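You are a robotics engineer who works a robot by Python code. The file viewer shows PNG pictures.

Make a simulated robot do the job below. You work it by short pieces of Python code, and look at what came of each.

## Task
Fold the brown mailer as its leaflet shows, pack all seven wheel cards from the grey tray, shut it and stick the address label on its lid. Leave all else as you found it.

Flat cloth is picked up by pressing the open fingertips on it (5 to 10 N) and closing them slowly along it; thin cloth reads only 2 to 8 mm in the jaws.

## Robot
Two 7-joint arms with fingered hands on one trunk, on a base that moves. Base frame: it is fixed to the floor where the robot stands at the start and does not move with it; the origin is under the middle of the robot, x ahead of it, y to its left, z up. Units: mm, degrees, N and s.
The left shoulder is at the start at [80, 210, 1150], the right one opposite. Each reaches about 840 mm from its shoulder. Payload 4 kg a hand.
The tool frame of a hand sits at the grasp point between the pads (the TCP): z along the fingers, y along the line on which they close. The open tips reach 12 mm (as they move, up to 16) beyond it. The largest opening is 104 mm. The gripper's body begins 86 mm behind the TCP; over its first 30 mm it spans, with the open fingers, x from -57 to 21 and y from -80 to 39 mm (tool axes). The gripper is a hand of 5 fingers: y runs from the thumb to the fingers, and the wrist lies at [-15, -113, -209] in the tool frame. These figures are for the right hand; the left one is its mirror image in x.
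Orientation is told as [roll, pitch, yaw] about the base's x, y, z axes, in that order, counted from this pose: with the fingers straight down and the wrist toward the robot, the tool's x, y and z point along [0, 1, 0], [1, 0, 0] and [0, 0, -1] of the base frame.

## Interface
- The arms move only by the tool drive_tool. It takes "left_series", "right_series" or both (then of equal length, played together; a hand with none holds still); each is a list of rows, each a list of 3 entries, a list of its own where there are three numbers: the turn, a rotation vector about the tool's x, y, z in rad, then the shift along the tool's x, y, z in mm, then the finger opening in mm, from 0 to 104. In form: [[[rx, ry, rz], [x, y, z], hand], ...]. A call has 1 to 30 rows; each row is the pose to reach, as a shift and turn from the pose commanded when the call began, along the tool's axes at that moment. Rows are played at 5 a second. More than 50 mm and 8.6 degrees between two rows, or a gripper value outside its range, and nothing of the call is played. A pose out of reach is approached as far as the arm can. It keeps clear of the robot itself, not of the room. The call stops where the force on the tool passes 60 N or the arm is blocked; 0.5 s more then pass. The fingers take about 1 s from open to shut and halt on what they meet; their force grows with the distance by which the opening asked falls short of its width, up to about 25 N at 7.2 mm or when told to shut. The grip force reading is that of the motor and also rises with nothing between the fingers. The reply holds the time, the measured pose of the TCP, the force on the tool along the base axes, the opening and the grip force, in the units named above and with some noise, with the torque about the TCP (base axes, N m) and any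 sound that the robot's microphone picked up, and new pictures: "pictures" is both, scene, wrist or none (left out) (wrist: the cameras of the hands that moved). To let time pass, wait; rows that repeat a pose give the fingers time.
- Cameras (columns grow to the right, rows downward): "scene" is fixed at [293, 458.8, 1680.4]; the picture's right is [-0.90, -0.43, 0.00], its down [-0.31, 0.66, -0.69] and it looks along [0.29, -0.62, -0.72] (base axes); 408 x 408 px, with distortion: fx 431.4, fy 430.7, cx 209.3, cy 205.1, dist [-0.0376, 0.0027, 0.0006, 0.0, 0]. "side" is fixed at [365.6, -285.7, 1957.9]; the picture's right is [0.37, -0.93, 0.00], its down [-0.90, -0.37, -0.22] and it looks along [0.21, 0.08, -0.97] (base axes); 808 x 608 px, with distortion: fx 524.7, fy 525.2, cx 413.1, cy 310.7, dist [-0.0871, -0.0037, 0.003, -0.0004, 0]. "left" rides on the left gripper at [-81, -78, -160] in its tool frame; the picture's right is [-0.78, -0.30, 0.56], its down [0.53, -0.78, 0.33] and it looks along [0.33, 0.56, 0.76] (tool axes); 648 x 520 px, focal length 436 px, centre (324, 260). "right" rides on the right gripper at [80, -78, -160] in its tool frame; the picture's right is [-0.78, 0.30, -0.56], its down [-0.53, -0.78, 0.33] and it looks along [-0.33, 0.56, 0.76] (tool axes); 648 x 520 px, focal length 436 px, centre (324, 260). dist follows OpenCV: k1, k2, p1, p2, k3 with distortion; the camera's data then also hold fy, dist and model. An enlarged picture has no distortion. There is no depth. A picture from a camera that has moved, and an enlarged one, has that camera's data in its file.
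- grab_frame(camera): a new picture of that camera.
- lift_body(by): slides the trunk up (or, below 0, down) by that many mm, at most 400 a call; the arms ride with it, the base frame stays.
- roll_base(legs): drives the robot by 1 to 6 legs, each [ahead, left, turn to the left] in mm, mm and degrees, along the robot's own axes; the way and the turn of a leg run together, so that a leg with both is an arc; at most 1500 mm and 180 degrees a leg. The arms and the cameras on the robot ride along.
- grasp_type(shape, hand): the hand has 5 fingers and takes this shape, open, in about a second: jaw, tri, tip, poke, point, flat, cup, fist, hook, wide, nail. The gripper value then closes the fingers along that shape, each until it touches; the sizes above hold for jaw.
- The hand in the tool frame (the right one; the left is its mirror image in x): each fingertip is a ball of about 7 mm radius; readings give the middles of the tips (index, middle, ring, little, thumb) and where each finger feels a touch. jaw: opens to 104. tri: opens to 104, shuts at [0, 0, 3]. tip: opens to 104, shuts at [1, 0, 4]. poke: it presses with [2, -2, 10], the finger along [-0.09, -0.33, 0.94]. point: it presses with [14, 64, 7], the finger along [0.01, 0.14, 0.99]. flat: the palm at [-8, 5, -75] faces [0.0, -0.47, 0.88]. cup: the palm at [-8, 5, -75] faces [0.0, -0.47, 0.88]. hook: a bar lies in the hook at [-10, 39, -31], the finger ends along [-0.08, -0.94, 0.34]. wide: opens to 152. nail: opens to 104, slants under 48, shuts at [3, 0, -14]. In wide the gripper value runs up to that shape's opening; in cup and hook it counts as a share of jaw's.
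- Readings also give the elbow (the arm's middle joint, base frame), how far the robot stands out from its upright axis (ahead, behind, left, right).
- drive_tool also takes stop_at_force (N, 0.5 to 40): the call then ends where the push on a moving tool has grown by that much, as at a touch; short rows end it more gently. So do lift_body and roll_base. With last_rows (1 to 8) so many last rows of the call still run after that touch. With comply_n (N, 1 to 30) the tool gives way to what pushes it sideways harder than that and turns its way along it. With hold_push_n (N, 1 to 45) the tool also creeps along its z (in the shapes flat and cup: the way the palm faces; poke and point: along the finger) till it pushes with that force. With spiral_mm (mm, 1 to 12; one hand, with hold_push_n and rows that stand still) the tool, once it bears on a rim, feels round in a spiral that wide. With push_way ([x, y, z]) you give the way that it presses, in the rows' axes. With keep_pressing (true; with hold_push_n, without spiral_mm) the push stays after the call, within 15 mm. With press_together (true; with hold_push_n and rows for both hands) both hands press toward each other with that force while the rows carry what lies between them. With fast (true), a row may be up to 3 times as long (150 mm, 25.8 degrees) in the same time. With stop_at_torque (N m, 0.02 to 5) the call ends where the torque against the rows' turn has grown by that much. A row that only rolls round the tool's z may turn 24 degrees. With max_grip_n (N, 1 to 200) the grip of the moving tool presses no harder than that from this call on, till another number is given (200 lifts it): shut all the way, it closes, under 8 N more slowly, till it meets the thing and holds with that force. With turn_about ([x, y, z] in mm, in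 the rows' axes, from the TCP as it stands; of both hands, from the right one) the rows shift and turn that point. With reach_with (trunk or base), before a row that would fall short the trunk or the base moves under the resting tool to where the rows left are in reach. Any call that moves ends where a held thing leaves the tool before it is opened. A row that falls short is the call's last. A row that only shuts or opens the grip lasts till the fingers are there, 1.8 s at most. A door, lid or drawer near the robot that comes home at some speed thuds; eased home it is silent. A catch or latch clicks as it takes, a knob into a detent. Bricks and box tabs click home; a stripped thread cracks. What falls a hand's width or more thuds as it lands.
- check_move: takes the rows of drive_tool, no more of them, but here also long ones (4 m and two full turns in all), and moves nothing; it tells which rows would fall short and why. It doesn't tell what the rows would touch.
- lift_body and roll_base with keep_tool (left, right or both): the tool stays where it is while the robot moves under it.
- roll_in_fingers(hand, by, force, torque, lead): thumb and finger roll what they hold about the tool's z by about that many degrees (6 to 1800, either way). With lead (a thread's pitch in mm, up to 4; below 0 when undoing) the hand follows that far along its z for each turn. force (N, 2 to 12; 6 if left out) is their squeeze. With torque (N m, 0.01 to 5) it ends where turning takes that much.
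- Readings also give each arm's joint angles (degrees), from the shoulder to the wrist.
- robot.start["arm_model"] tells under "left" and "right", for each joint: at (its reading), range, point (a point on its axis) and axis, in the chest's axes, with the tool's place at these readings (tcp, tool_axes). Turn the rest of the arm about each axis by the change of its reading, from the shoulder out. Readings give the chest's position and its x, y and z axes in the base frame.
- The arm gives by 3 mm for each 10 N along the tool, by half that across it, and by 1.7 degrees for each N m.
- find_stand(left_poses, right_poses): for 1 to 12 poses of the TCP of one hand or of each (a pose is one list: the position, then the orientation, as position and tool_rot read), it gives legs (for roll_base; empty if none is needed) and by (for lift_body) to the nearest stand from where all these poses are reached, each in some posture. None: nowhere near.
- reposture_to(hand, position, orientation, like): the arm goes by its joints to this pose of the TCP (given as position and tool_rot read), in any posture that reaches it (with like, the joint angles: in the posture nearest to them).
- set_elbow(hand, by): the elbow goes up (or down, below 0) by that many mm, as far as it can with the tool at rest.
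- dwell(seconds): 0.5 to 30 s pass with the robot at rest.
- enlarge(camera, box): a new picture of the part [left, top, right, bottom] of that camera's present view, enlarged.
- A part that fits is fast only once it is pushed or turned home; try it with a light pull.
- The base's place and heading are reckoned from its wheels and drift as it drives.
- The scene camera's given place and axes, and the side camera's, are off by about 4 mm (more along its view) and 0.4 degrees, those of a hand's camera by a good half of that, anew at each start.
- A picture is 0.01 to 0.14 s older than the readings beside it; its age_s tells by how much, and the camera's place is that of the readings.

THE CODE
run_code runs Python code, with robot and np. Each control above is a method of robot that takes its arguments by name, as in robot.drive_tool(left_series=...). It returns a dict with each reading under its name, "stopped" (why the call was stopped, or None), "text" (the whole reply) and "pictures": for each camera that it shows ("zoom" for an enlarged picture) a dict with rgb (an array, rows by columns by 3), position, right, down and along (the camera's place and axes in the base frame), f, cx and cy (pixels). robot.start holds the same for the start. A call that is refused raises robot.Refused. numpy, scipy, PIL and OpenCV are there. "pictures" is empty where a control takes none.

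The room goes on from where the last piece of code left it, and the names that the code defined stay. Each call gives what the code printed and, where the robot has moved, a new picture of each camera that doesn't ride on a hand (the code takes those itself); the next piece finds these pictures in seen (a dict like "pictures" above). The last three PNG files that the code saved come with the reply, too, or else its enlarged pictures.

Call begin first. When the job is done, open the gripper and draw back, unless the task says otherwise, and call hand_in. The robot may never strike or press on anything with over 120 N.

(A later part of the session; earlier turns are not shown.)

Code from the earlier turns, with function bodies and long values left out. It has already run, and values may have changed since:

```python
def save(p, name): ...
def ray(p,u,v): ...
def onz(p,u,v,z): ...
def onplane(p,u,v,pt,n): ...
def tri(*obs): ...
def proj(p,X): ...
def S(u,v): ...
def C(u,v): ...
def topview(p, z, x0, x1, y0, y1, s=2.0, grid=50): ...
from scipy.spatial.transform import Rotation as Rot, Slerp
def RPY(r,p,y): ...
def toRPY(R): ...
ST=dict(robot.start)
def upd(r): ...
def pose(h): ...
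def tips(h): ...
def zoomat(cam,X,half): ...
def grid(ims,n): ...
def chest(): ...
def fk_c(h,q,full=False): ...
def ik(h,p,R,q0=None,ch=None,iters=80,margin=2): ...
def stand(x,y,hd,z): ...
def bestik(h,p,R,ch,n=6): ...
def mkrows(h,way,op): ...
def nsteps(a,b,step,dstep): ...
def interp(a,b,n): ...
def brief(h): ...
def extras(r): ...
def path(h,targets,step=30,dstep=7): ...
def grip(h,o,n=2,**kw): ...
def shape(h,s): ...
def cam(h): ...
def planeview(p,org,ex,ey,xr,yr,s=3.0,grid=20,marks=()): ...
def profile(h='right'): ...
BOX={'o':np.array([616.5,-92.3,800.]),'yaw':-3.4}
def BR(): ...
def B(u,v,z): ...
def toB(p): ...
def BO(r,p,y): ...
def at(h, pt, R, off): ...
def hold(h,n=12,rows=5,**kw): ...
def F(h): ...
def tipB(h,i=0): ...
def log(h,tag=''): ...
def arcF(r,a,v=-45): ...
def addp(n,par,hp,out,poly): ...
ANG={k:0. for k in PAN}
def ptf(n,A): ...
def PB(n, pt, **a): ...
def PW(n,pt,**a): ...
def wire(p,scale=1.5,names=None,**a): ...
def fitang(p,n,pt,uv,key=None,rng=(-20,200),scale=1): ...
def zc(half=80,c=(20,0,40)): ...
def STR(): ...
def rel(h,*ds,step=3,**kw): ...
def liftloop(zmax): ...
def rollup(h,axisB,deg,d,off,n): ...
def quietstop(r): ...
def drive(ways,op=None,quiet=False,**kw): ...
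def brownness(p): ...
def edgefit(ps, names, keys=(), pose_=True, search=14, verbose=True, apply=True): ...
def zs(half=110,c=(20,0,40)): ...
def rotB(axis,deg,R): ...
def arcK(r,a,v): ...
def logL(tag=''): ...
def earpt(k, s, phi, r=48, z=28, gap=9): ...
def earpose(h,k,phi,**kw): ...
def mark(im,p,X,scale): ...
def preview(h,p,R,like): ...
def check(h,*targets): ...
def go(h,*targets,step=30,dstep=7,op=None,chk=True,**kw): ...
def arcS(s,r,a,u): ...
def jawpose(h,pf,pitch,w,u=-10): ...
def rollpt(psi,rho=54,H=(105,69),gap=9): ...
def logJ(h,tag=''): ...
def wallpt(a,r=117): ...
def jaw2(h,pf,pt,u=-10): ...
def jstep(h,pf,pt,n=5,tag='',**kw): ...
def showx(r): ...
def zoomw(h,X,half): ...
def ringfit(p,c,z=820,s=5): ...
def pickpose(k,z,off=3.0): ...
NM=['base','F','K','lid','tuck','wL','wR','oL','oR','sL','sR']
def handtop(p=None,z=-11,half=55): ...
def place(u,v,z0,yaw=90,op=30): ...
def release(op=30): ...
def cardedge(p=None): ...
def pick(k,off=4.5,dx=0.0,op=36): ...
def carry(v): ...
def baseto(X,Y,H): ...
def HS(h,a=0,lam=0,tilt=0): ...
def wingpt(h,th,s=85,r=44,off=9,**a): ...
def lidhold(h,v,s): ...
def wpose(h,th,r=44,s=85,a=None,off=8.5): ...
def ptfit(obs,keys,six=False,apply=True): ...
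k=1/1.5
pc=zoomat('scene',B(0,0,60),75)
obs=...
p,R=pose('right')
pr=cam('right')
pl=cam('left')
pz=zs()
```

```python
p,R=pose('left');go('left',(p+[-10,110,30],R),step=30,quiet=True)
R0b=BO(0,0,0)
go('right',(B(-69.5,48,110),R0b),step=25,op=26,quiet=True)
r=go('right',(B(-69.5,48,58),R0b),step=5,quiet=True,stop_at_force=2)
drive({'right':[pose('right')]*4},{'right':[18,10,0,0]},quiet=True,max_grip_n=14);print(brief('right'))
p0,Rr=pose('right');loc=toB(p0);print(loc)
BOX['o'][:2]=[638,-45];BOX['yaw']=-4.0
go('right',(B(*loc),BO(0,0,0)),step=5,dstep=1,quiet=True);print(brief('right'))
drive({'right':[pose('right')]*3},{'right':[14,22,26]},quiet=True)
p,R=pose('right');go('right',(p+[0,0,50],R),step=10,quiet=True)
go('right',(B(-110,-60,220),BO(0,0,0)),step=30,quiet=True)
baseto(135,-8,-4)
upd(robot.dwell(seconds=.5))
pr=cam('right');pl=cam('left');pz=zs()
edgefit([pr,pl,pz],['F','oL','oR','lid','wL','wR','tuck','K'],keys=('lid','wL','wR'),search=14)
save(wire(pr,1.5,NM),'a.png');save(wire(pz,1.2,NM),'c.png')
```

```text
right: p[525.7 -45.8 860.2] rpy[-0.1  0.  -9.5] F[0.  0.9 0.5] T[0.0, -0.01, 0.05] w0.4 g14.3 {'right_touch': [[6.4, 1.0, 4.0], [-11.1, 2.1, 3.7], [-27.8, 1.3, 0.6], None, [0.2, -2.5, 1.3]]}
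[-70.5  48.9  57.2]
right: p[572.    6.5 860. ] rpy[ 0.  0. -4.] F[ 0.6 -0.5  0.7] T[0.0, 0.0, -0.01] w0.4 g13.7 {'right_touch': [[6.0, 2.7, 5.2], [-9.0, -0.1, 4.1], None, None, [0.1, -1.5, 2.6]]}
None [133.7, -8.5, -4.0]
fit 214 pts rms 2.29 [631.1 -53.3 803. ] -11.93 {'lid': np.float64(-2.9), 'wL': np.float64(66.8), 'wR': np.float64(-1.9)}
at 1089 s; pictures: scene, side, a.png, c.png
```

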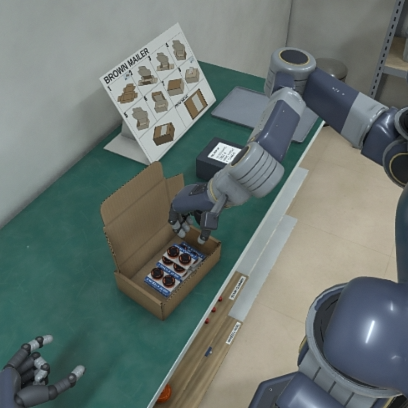

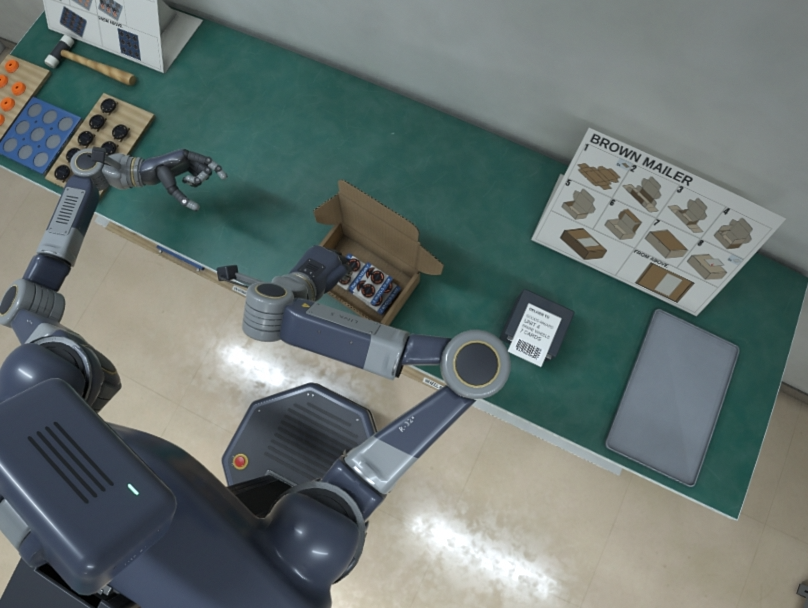

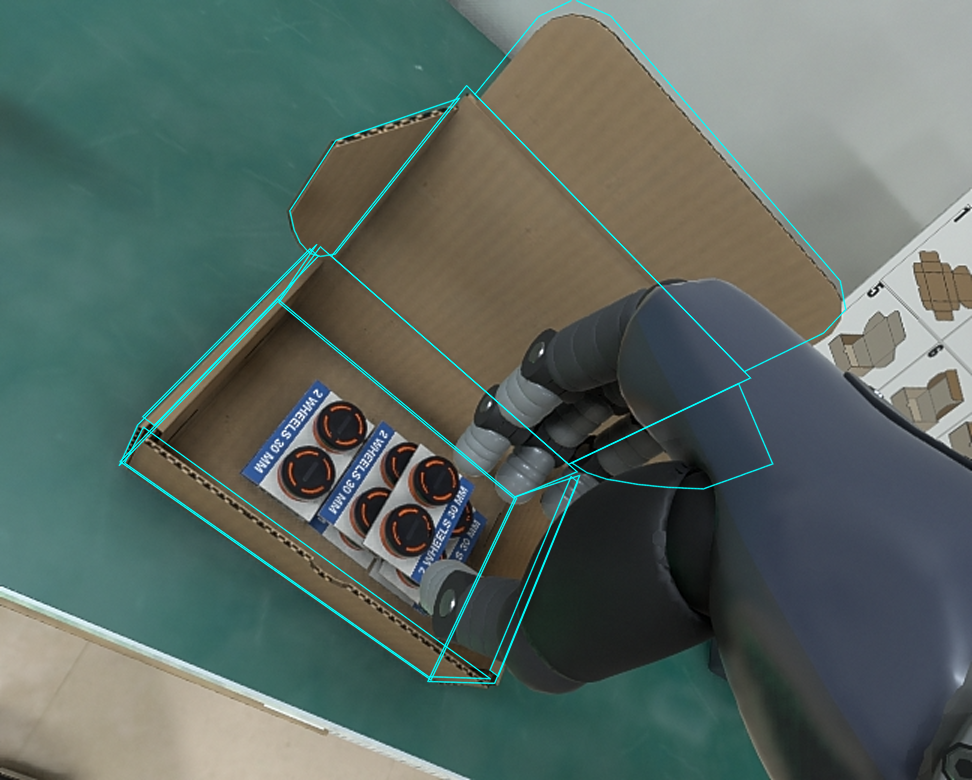

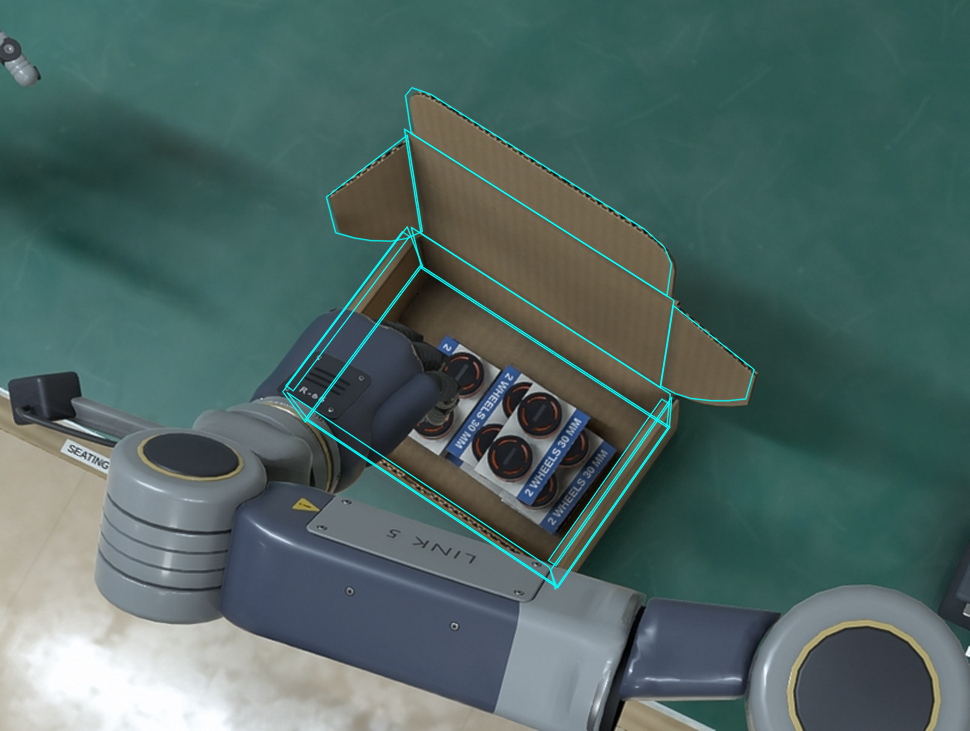

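```python
p,R=pose('left');go('left',(p+[-40,-30,60],R),step=30,quiet=True)
baseto(138,40,-10)
shape('left','jaw');shape('right','tip')
go('right',(B(-110,-200,260),BO(0,0,20)),step=35,dstep=8,op=70,quiet=True)
print(check('right',(B(-30,-300,240),HS('right',12,0,15)),(B(20,-260,185),HS('right',12,0,15))))
print(check('left',(B(-60,200,330),BO(0,5,-20)),(B(40,-30,325),BO(0,5,0))))
go('right',(B(-30,-300,240),HS('right',12,0,15)),(B(20,-260,185),HS('right',12,0,15)),step=35,dstep=8,op=70,quiet=True)
go('left',(B(-60,200,330),BO(0,5,-20)),(B(40,-30,325),BO(0,5,0)),step=35,dstep=8,op=40,quiet=True)
upd(robot.dwell(seconds=.5));print(ST['left_joint angles'],ST['right_joint angles'])
pr=cam('right');pl=cam('left');pz=zs()
edgefit([pr,pl],['F','oL','oR','lid','wL','wR','tuck','K'],keys=('lid','wL','wR'),search=14)
save(wire(pr,1.5,NM),'a.png');save(wire(pl,1.5,NM),'b.png');save(wire(pz,1.2,NM),'c.png')
```

```text
None [135.9, 43.7, -10.1]
every row is in reach
every row is in reach
[6.2, 103.9, -77.5, 74.6, 70.4, -92.3, 64.1] [70.5, 51.1, -66.2, 65.6, 122.7, -76.4, -4.7]
fit 131 pts rms 2.34 [625.5 -54.2 803. ] -10.57 {'lid': np.float64(-4.4), 'wL': np.float64(53.2), 'wR': np.float64(-3.0)}
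at 1106 s; pictures: scene, side, a.png, b.png, c.png
```

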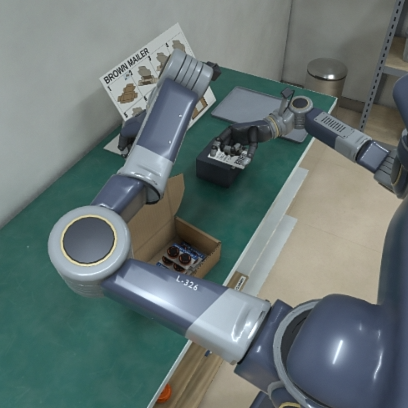

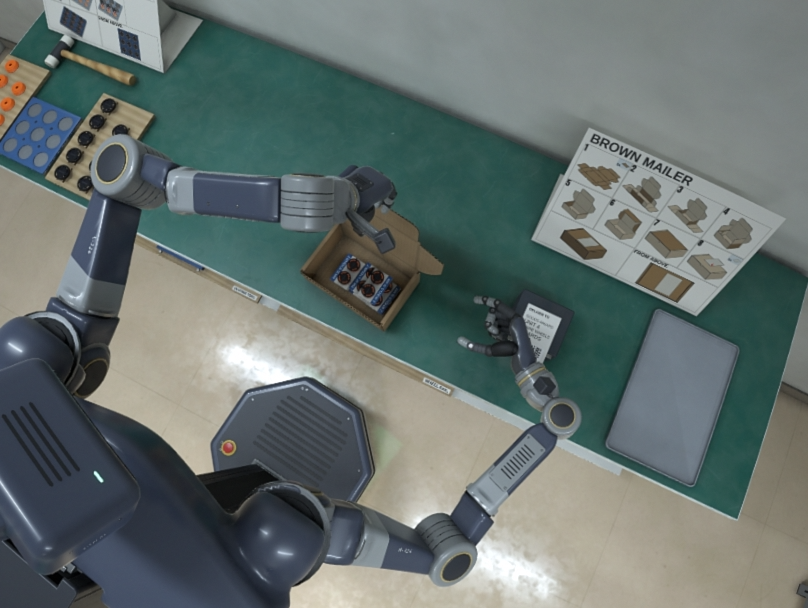

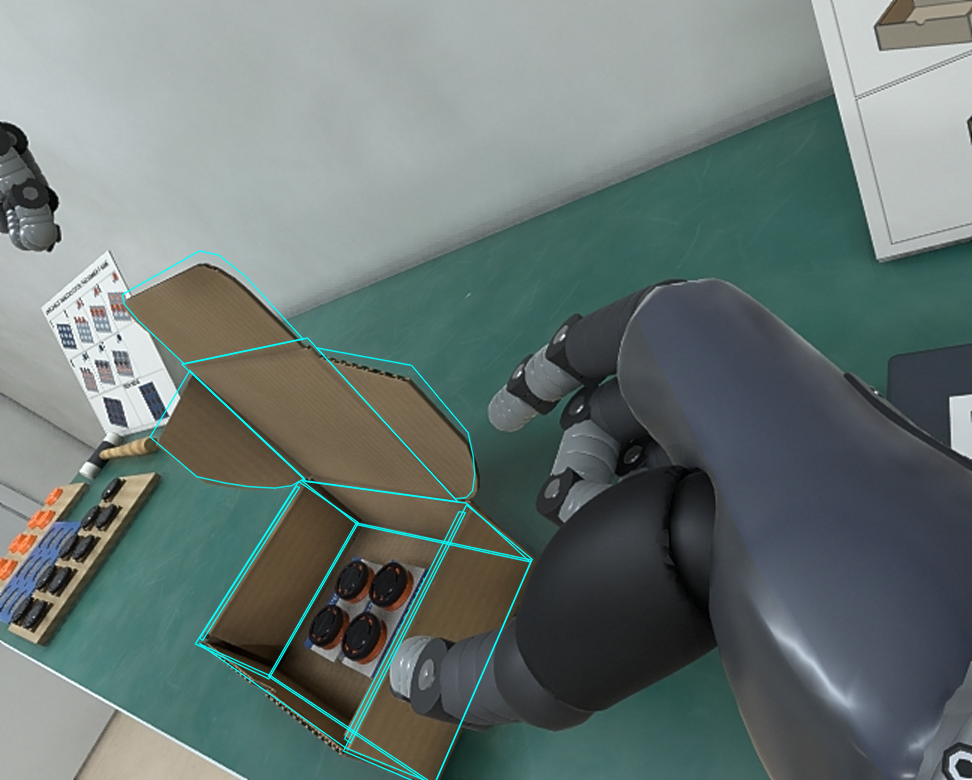

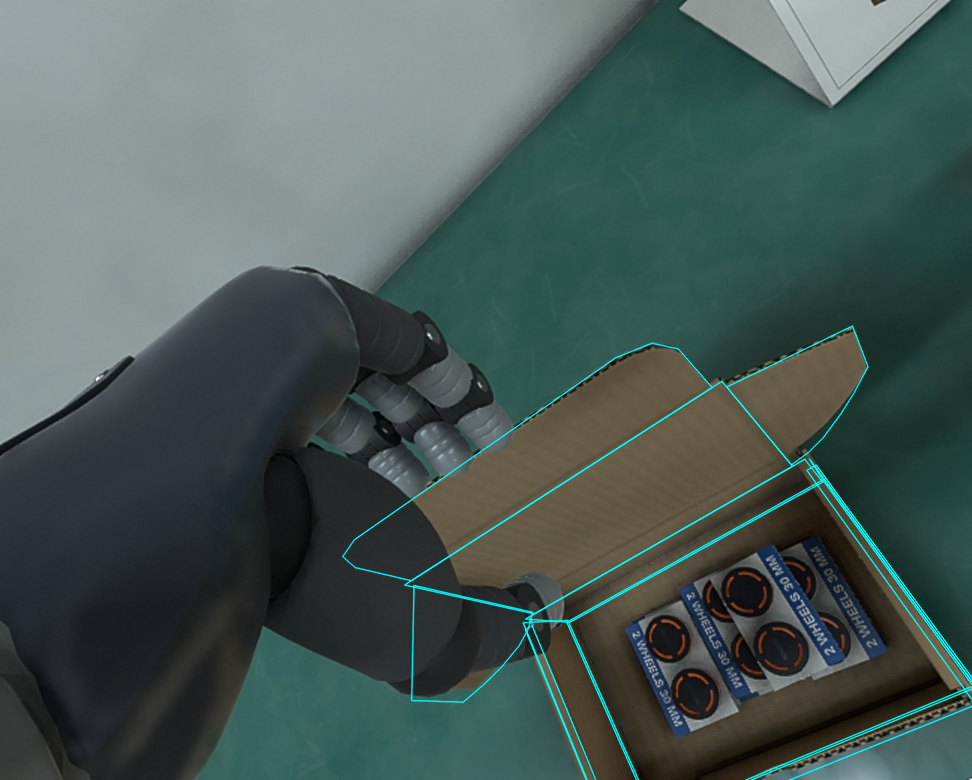

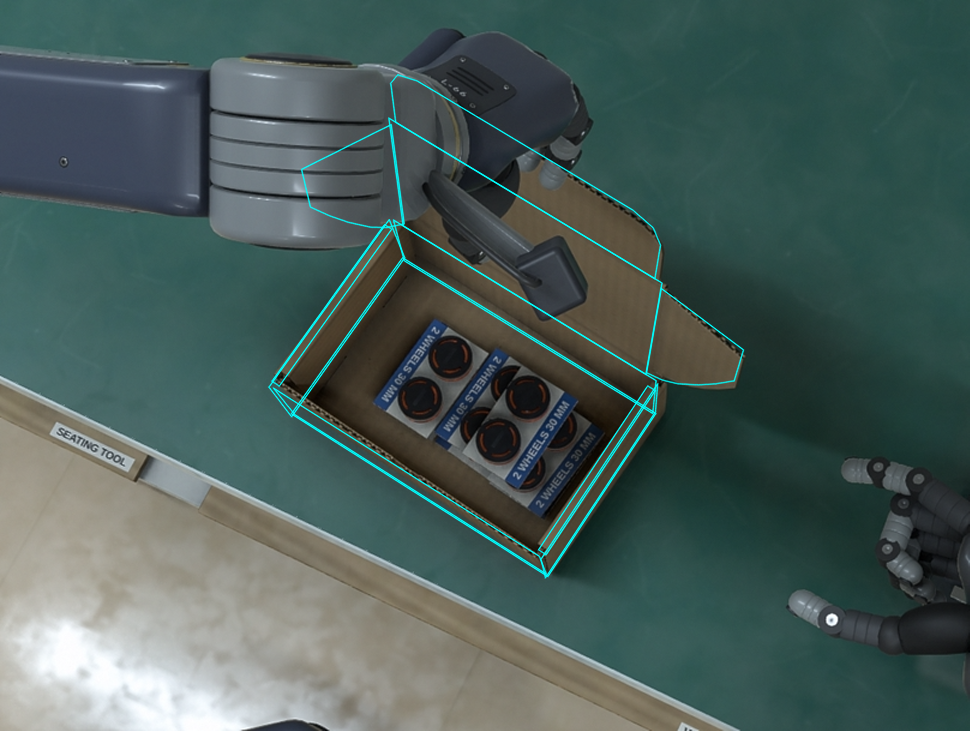

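```python
BOX['o'][:2]=[626.5,-54];BOX['yaw']=-11;ANG['lid']=-3;ANG['wL']=63
go('left',lidhold('left',-35,240),lidhold('left',-35,180),step=15,quiet=True)
r=go('left',lidhold('left',-35,131),step=5,quiet=True,stop_at_force=1.5)
drive({'left':[pose('left')]*6},{'left':[30,20,12,6,0,0]},quiet=True,max_grip_n=20)
hold('left',9,rows=6,quiet=True)
print(brief('left'),toB(pose('left')[0]))
h='right'
p,R=wpose(h,-22)
go(h,(p+BR()@[0,-50,0],R),(p,R),step=20,quiet=True)
for ths in ([-12,-4,4,12,20],[28,36,44,52]):
    drive({h:[wpose(h,t) for t in ths]},quiet=True);print(brief(h));print('   ',brief('left'))
pl=cam('left');pr=cam('right');ANG['wR']=52
save(wire(pr,1.5,NM),'a.png');save(wire(pl,1.5,NM),'b.png')
```

```text
left: p[ 705.4 -106.3 1000.9] rpy[  0.    4.6 -11.1] F[2.3 0.5 8.5] T[0.07, 0.0, -0.05] w0.4 g19.7 {'left_touch': [[-7.2, 0.9, 3.0], [10.6, -0.6, 2.7], [27.3, -1.1, 0.6], None, [-0.7, -2.8, 2.3]]} [ 87.4 -36.3 197.9]
right: p[ 631.7 -215.8  954.9] rpy[75.2 -0.2  4.1] F[ 3.5 -0.9 -0.6] T[-0.03, 0.02, 0.0] w69.4 g0.0 {'right_touch': [[1.2, 38.6, 5.5], None, None, None, None]}
    left: p[ 704.4 -106.9 1000.1] rpy[  0.    4.8 -11.3] F[-1.3  0.8  9.4] T[-0.01, 0.08, -0.12] w1.1 g19.9 {'left_touch': [[-7.5, 1.2, 3.5], [10.8, -0.1, 3.0], [27.5, -1.2, -0.7], [41.7, -2.5, -11.8], [0.0, -2.8, 1.5]]}
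right: p[ 612.6 -200.6  960.1] rpy[74.6 -0.1  3.9] F[ 2.6 -1.  -0.4] T[-0.01, 0.02, -0.1] w69.2 g0.0 {'right_touch': [[2.6, 42.7, 10.9], None, None, None, None]}
    left: p[ 704.4 -107.  1000.1] rpy[  0.    4.8 -11.3] F[-1.7  0.1  7.8] T[-0.01, 0.02, -0.1] w1.1 g19.8 {'left_touch': [[-6.7, 1.2, 3.7], [11.2, -0.5, 2.5], [26.5, -1.1, -0.9], [41.8, -2.4, -11.7], [0.3, -3.2, 2.2]]}
at 1121 s; pictures: scene, side, a.png, b.png
```

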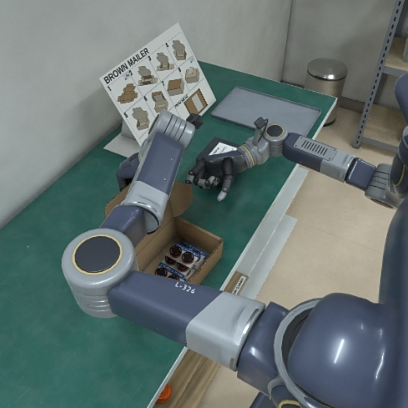

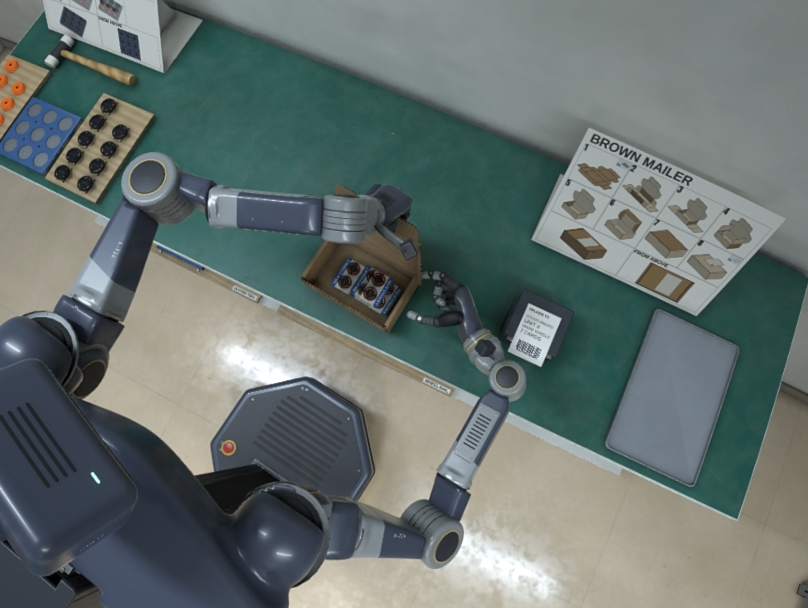

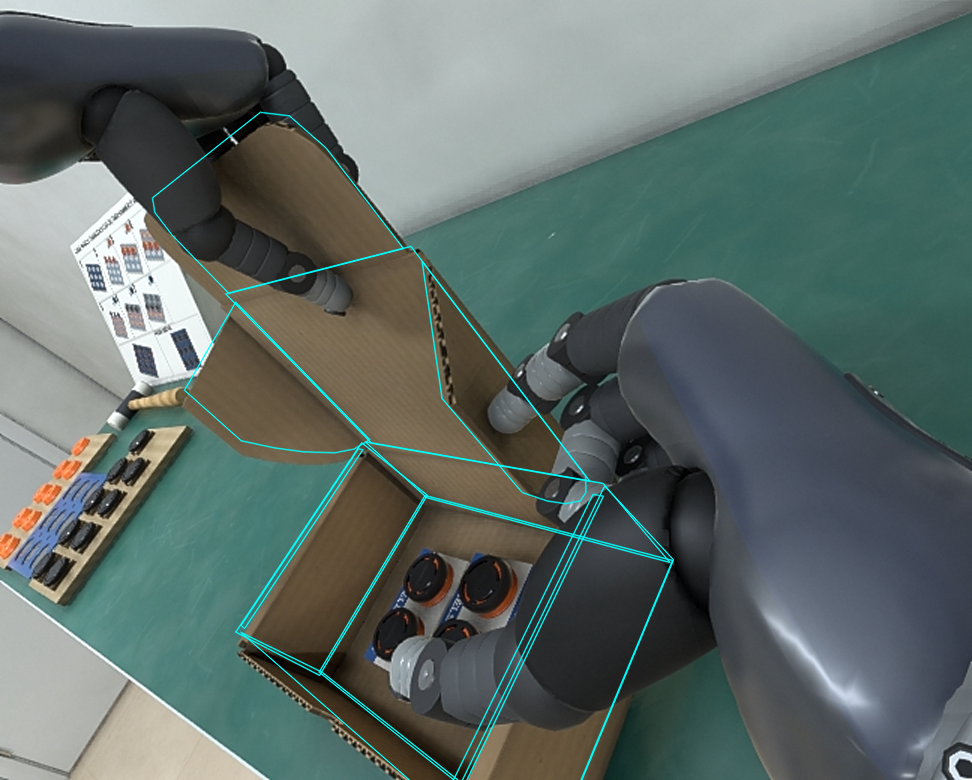

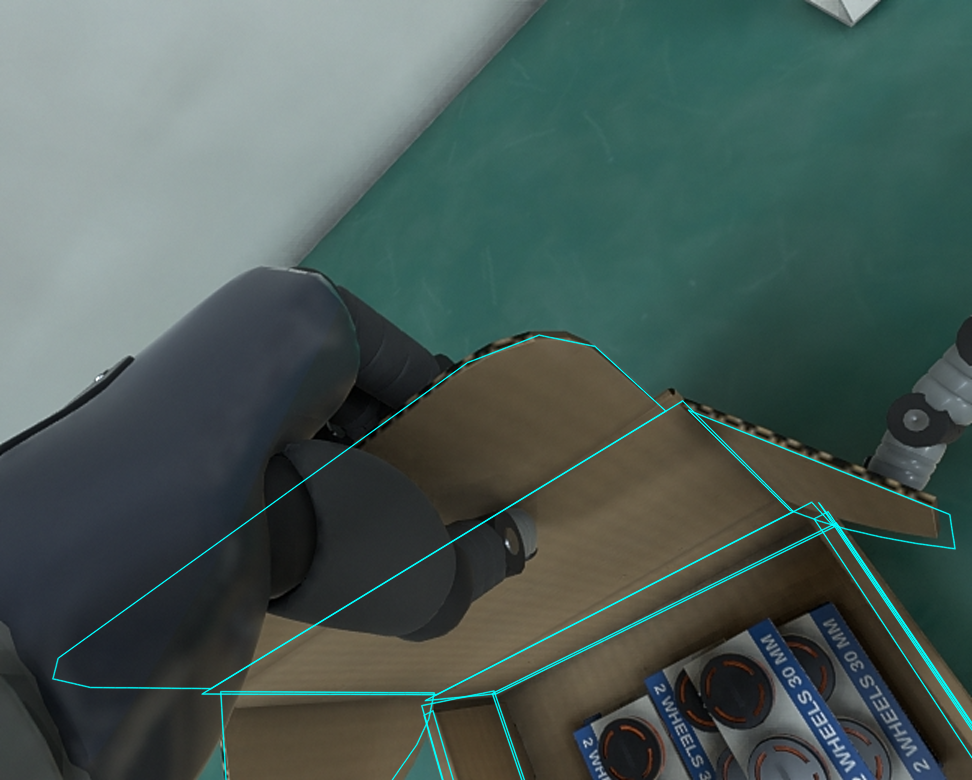

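```python
drive({h:[wpose(h,t) for t in (60,68,76,84,92,96,96)]},quiet=True);print(brief(h));print('   ',brief('left'))
pl=cam('left');ANG['wR']=96
save(wire(pl,1.5,NM),'a.png')
drive({h:[wpose(h,t) for t in (88,78,68,58,48,38)]},quiet=True);print(brief(h))
p,R=pose(h);go(h,(p+BR()@[0,-70,15],R),step=25,quiet=True)
p,R=pose('left')
drive({'left':[(p+[0,0,4],R)]*3},quiet=True);print(brief('left'))
drive({'left':[pose('left')]*5},{'left':[8,14,22,32,42]},quiet=True)
p,R=pose('left');go('left',(p-R[:,2]*115,R),step=14,quiet=True)
p,R=pose('left');go('left',(p+BR()@[-60,90,0],R),step=30,quiet=True)
upd(robot.dwell(seconds=.5));ANG['wR']=62
pr=cam('right');pl=cam('left');pz=zs()
edgefit([pr,pl,pz],['F','oL','oR','lid','wL','wR','tuck','K'],keys=('lid','wL','wR'),search=12)
save(wire(pr,1.5,NM),'b.png');save(wire(pz,1.2,NM),'c.png')
```

```text
right: p[ 603.5 -172.5  959.5] rpy[75.3  0.1 11.3] F[-1.3 -1.5 -0.6] T[0.04, 0.07, -0.05] w70.3 g0.1 {'right_touch': [[3.2, 45.8, 12.4], None, None, None, None]}
    left: p[ 706.1 -106.5 1000.1] rpy[ -0.3   4.9 -11.3] F[ 0.7 -0.6  8.3] T[-0.05, 0.03, -0.16] w0.8 g20.0 {'left_touch': [[-6.4, 1.3, 2.8], [11.7, -0.1, 3.0], [27.2, -0.5, -1.4], [42.7, -2.4, -12.3], [0.5, -2.3, 1.4]]}
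right: p[ 620.2 -206.2  958.1] rpy[74.7  0.1  4.1] F[ 0.4  0.1 -0.9] T[0.01, 0.0, 0.0] w72.8 g0.2 
left: p[ 705.8 -106.3 1000.5] rpy[ -0.1   5.1 -11.1] F[-0.4 -0.8  2.1] T[-0.01, 0.08, -0.15] w0.7 g20.3 {'left_touch': [[-5.7, 0.8, 2.4], [11.2, -0.1, 3.6], [27.3, -0.6, -1.3], [42.3, -2.5, -13.0], [0.1, -2.4, 2.7]]}
fit 238 pts rms 2.09 [621.6 -62.8 803. ] -7.95 {'lid': np.float64(-3.1), 'wL': np.float64(58.2), 'wR': np.float64(59.2)}
at 1134 s; pictures: scene, side, a.png, b.png, c.png
```

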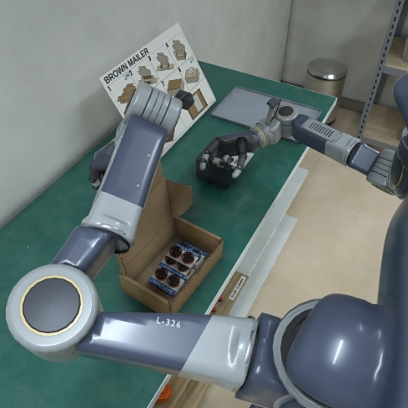

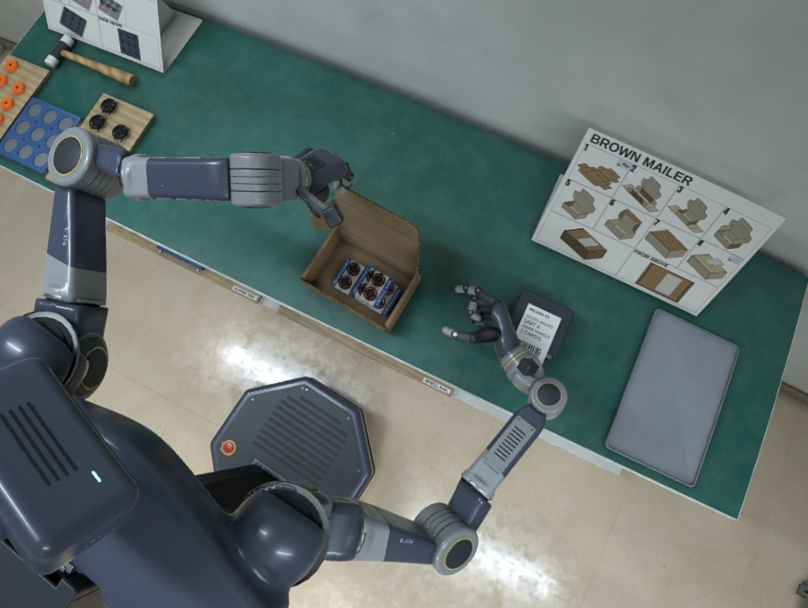

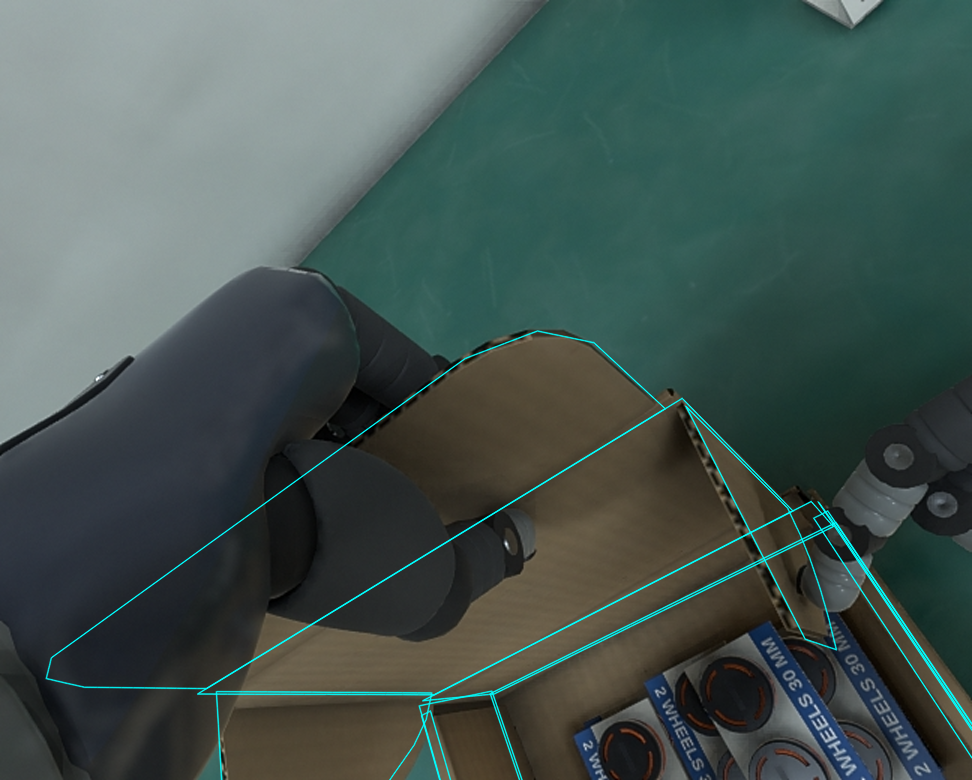

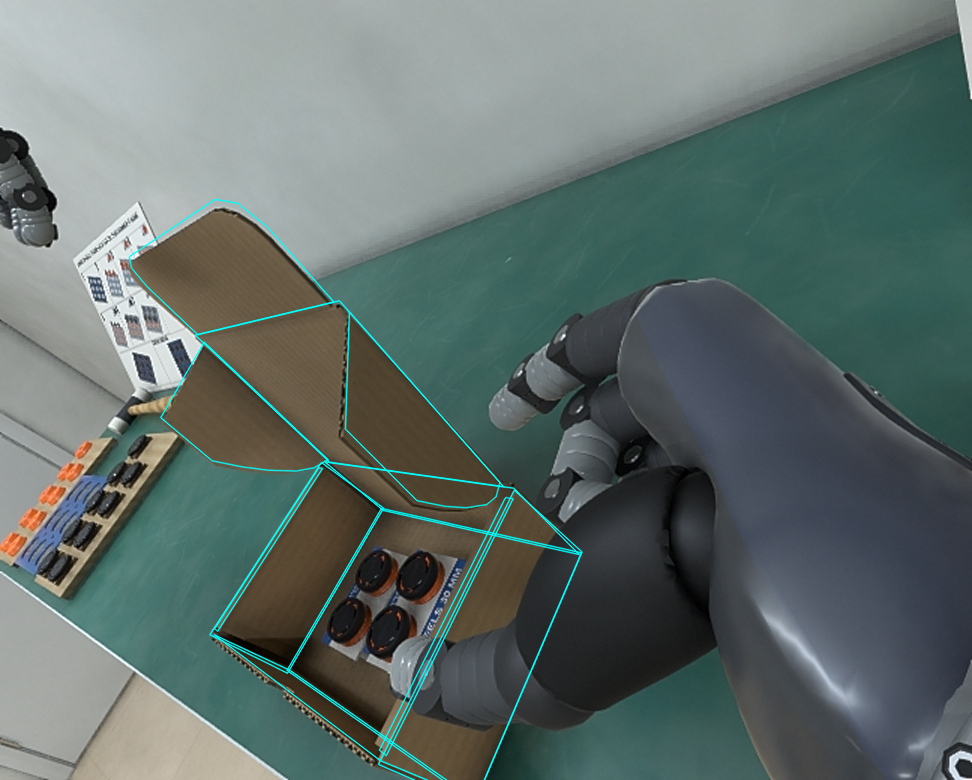

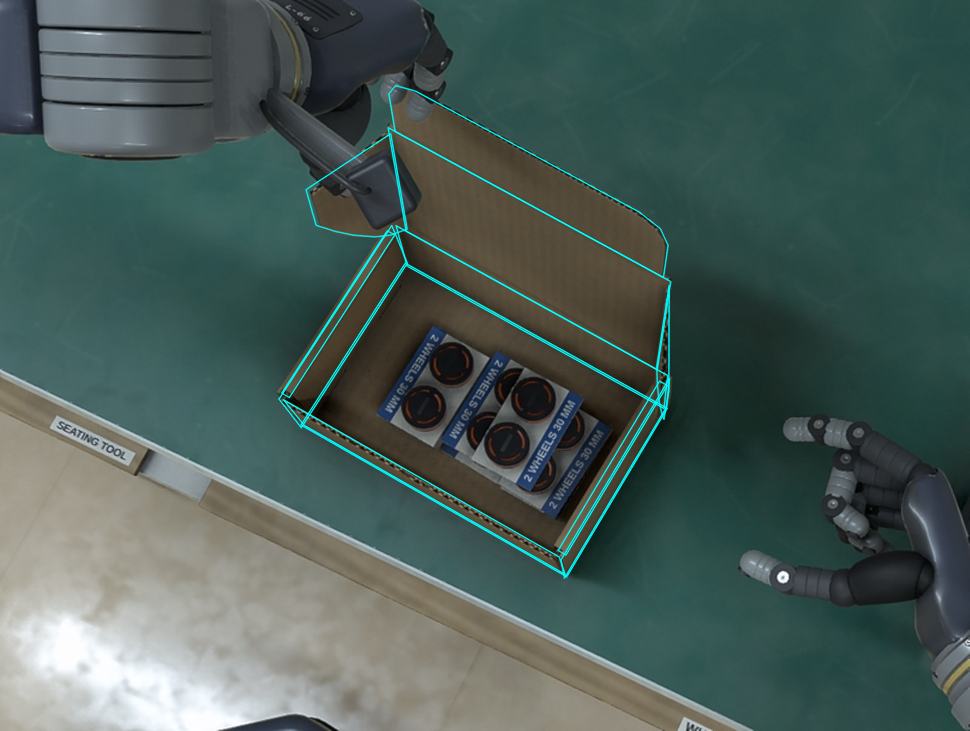

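```python
POINT=[14.2,64,-0.3]
def tuckpt(th,r=48,v=5,off=8.5,**a): return PW('tuck',[[273+r,v,-1.5-off]],tuck=th,**a)[0]
def tpose(th,r=48,v=5):
    lean=np.interp(th,[0,30,70],[22,18,0])
    R=BR()@Rot.from_rotvec([0,np.radians(lean),0]).as_matrix()@RPY(0,0,-60)
    return at('left',tuckpt(th,r,v),R,POINT)
def spose(gap=0,s=115,v=5): return at('right',PW('lid',[[138+s,v,7+gap]])[0],HS('right',-48,0,-5),POINT)
print(tpose(0)[1][:,2],toB(tuckpt(0)),toB(tuckpt(90)),toB(spose()[0]+spose()[1]@POINT))
shape('right','point');shape('left','point')
pre=(spose(110)[0],spose()[1])
print(check('right',(B(-70,-230,215),HS('right',-10,0,10)),pre,spose()))
print(check('left',(tpose(-20)[0]+[0,0,60],tpose(-20)[1]),*[tpose(t) for t in (-20,0,30,60,92)]))
print(toB(pre[0]),toB(pre[0]+pre[1]@[-15,-113,-209]),ik('right',*pre)[:2],ik('right',*spose())[:2])
```

```text
[-0.4  0.1 -0.9] [101.6   5.  248.4] [ 40.7   5.  215.7] [ 77.4   5.  182.6]
right hand would fall short: row 2, 3 (row 2: the arm would meet the robot's body; short by 55.0 mm and 8.0 degrees; another posture of the arm reaches the last pose; with reach_with the robot looks for a place from which the rows are in reach)
every row is in reach
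[-73.6  53.6 180.2] [-303.    -0.9  147.1] (array([  73.9,   17.4, -143.8,  105.5,   96.3,   64.6,    3.4]), np.float64(0.1626173637089114)) (array([ 103.8,   -1.9, -142.8,   91.1,   85.5,   32.1,    4.4]), np.float64(0.055905554386833756))
at 1137 s; pictures: scene, side
```

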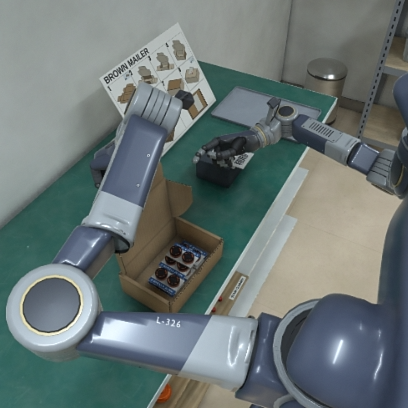

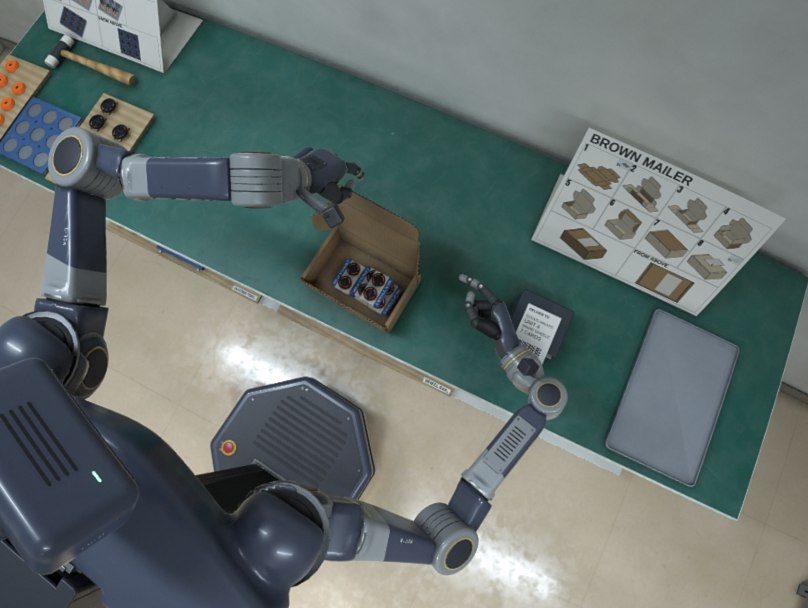

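```python
V0=42
def spose(gap=0,s=115,v=V0,a=-25,tl=0): return at('right',PW('lid',[[138+s,v,7+gap]])[0],HS('right',a,0,tl),POINT)
for a in (-20,-25,-32):
  for tl in (0,8):
    w=[(spose(70,a=a,tl=tl)[0]+BR()@[-10,-230,25],spose(a=a,tl=tl)[1]),spose(70,a=a,tl=tl),spose(0,a=a,tl=tl)]
    print(a,tl,check('right',*w)[:170],ik('right',*w[1])[0].round(),ik('right',*w[2])[0].round())
print(ST['right_joint angles'])
```

```text
-20 0 every row is in reach [  91.   23. -135.  109.  116.   11.  -10.] [  79.    4. -103.   97.   66.  -12.   28.]
-20 8 every row is in reach [ 105.   18. -141.  114.   -4.  -17.  100.] [ 75.  -2. -93. 102.  42. -25.  41.]
-25 0 every row is in reach [ 100.   18. -144.  109.  113.   16.  -13.] [ 101.    2. -128.   97.   31.   -7.   61.]
-25 8 every row is in reach [ 104.   16. -145.  114.  -31.  -21.  125.] [  86.    1. -111.  102.   14.  -19.   72.]
-32 0 every row is in reach [  95.   15. -145.  107.  107.   29.   -9.] [ 103.    1. -136.   97.  -58.  -11.  148.]
-32 8 every row is in reach [ 105.   12. -145.  113.  -31.  -26.  123.] [  98.   -0. -129.  102.  -27.  -20.  111.]
[66.0, 50.2, -68.2, 64.5, 123.3, -75.1, -7.1]
at 1137 s; pictures: scene, side
```

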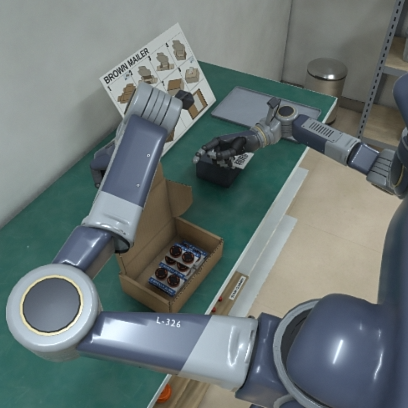

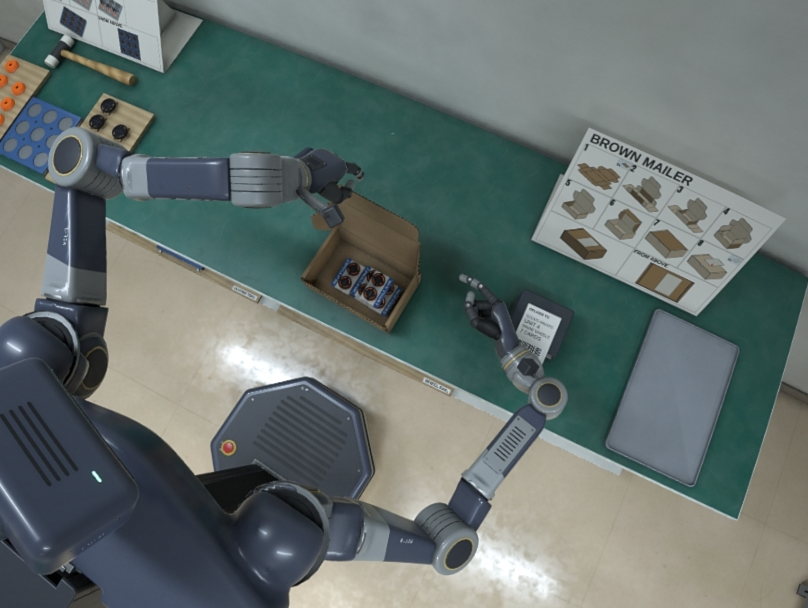

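```python
p,R=pose('left');go('left',(p+[0,0,25],R),quiet=True)
r=upd(robot.roll_base(legs=[[-50,0,0]]));print(ST['robot x, y, heading'])
def spose(gap=0,s=115,v=V0,a=-22,tl=3): return at('right',PW('lid',[[138+s,v,7+gap]])[0],HS('right',a,0,tl),POINT)
w=[at('right',B(-5,-210,195),HS('right',0,0,10),POINT),at('right',B(0,-60,188),HS('right',-12,0,5),POINT),spose(55),spose(15)]
print(check('right',*w))
wl=[(tpose(-22,v=V0)[0]+[0,0,50],tpose(-22)[1])]+[tpose(t,v=V0) for t in (-22,0,30,60,92)]
print(check('left',*wl))
go('right',*w,step=25,quiet=True)
go('left',*wl[:2],step=25,quiet=True)
upd(robot.dwell(seconds=.5));print(ST['left_joint angles'],ST['right_joint angles'])
pr=cam('right');pl=cam('left');pz=zs()
save(wire(pr,1.5,NM),'a.png');save(wire(pl,1.5,NM),'b.png')
```

```text
[87.2, 45.5, -9.8]
every row is in reach
every row is in reach
[2.5, 93.8, -61.9, 9.3, 94.0, -93.8, -42.8] [98.3, -14.1, -106.3, 94.0, 56.4, -28.1, 19.3]
at 1147 s; pictures: scene, side, a.png, b.png
```

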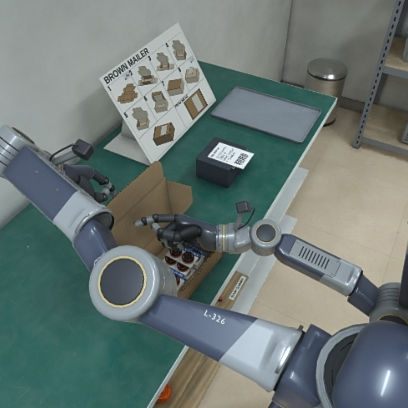

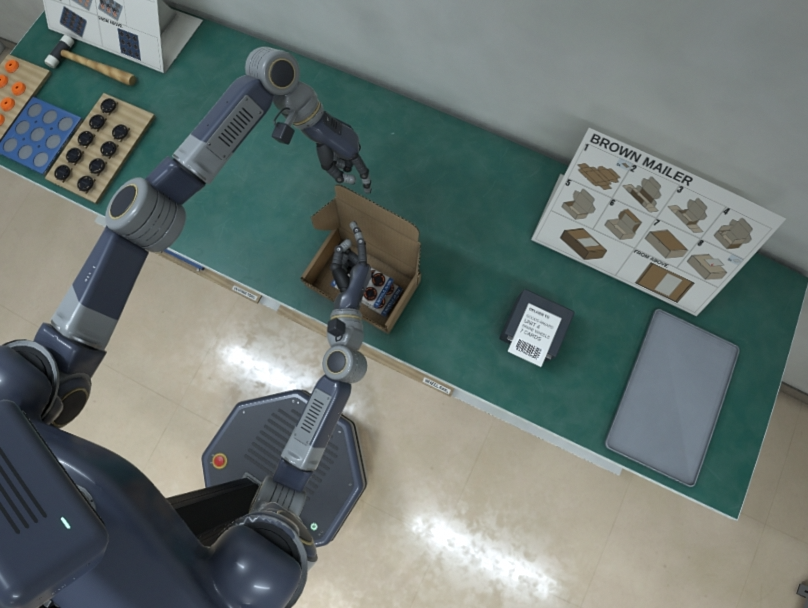

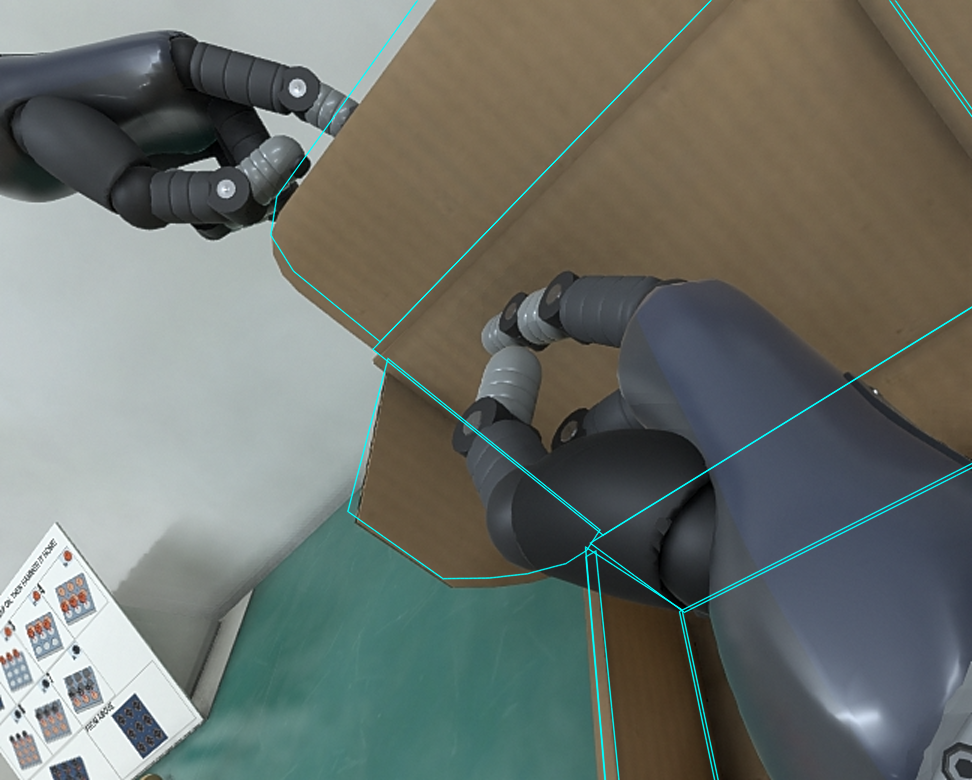

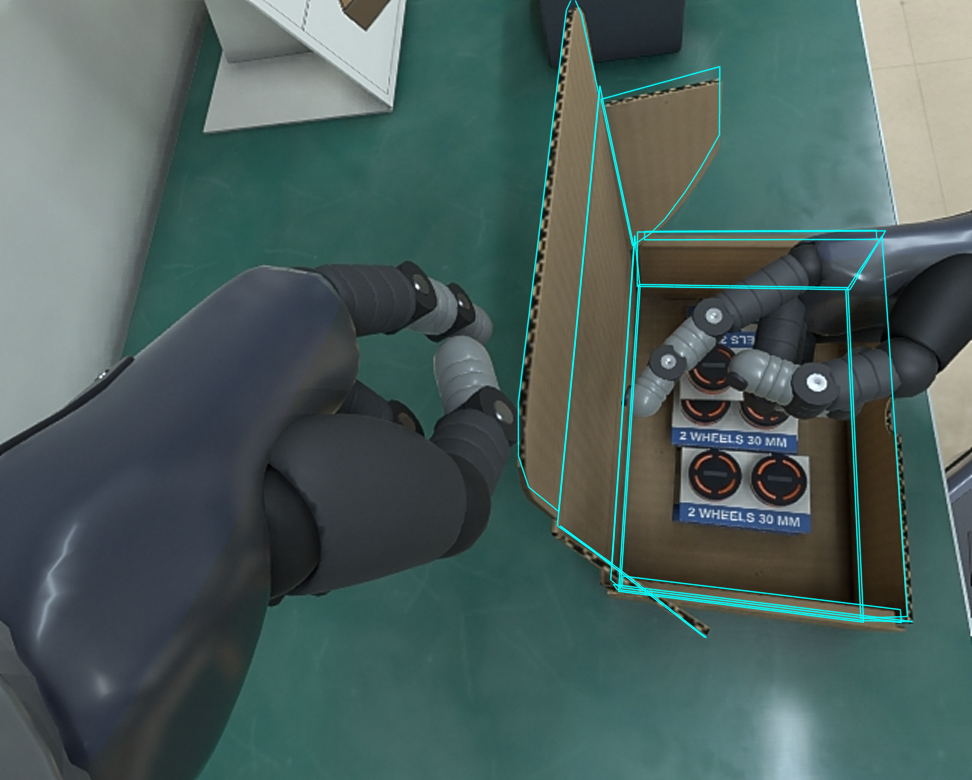

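```python
go('right',spose(0),step=5,quiet=True);print(brief('right'))
for ths in ([-12,-4,3,10,17,24],[31,38,45,52]):
    drive({'left':[tpose(t,v=V0) for t in ths]},quiet=True);print(brief('left'));print('   ',brief('right'))
pr=cam('right');pl=cam('left');ANG['tuck']=52
save(wire(pr,1.5,NM),'a.png');save(wire(pl,1.5,NM),'b.png')
```

```text
right: p[647.2  -2.1 973.5] rpy[ 86.8  -0.1 -29.9] F[0.3 0.7 0.1] T[0.0, 0.0, 0.01] w96.0 g0.2 
left: p[ 697.    32.7 1059.5] rpy[-16.7   9.3 -69. ] F[1.5 0.2 0.2] T[0.03, 0.0, 0.15] w0.2 g0.0 {'left_touch': [[-16.6, 60.8, 2.3], None, None, None, None]}
    right: p[646.8  -2.1 973.4] rpy[ 86.9  -0.1 -30. ] F[-3.2 -0.5  0.6] T[-0.02, -0.03, -0.08] w96.0 g0.1 {'right_touch': [[9.8, 65.4, 5.1], None, None, None, None]}
left: p[ 674.9   37.  1050.1] rpy[ -6.8   3.8 -68. ] F[ 4.7 -1.4  1.2] T[-0.09, -0.04, 0.27] w96.2 g0.1 {'left_touch': [[-17.0, 61.8, 3.5], None, None, None, None]}
    right: p[646.1  -1.1 972.6] rpy[ 86.9  -0.1 -30. ] F[-4.3  1.  -0.6] T[0.03, -0.03, -0.15] w96.0 g0.0 {'right_touch': [[18.6, 66.1, 5.4], None, None, None, None]}
at 1151 s; pictures: scene, side, a.png, b.png
```

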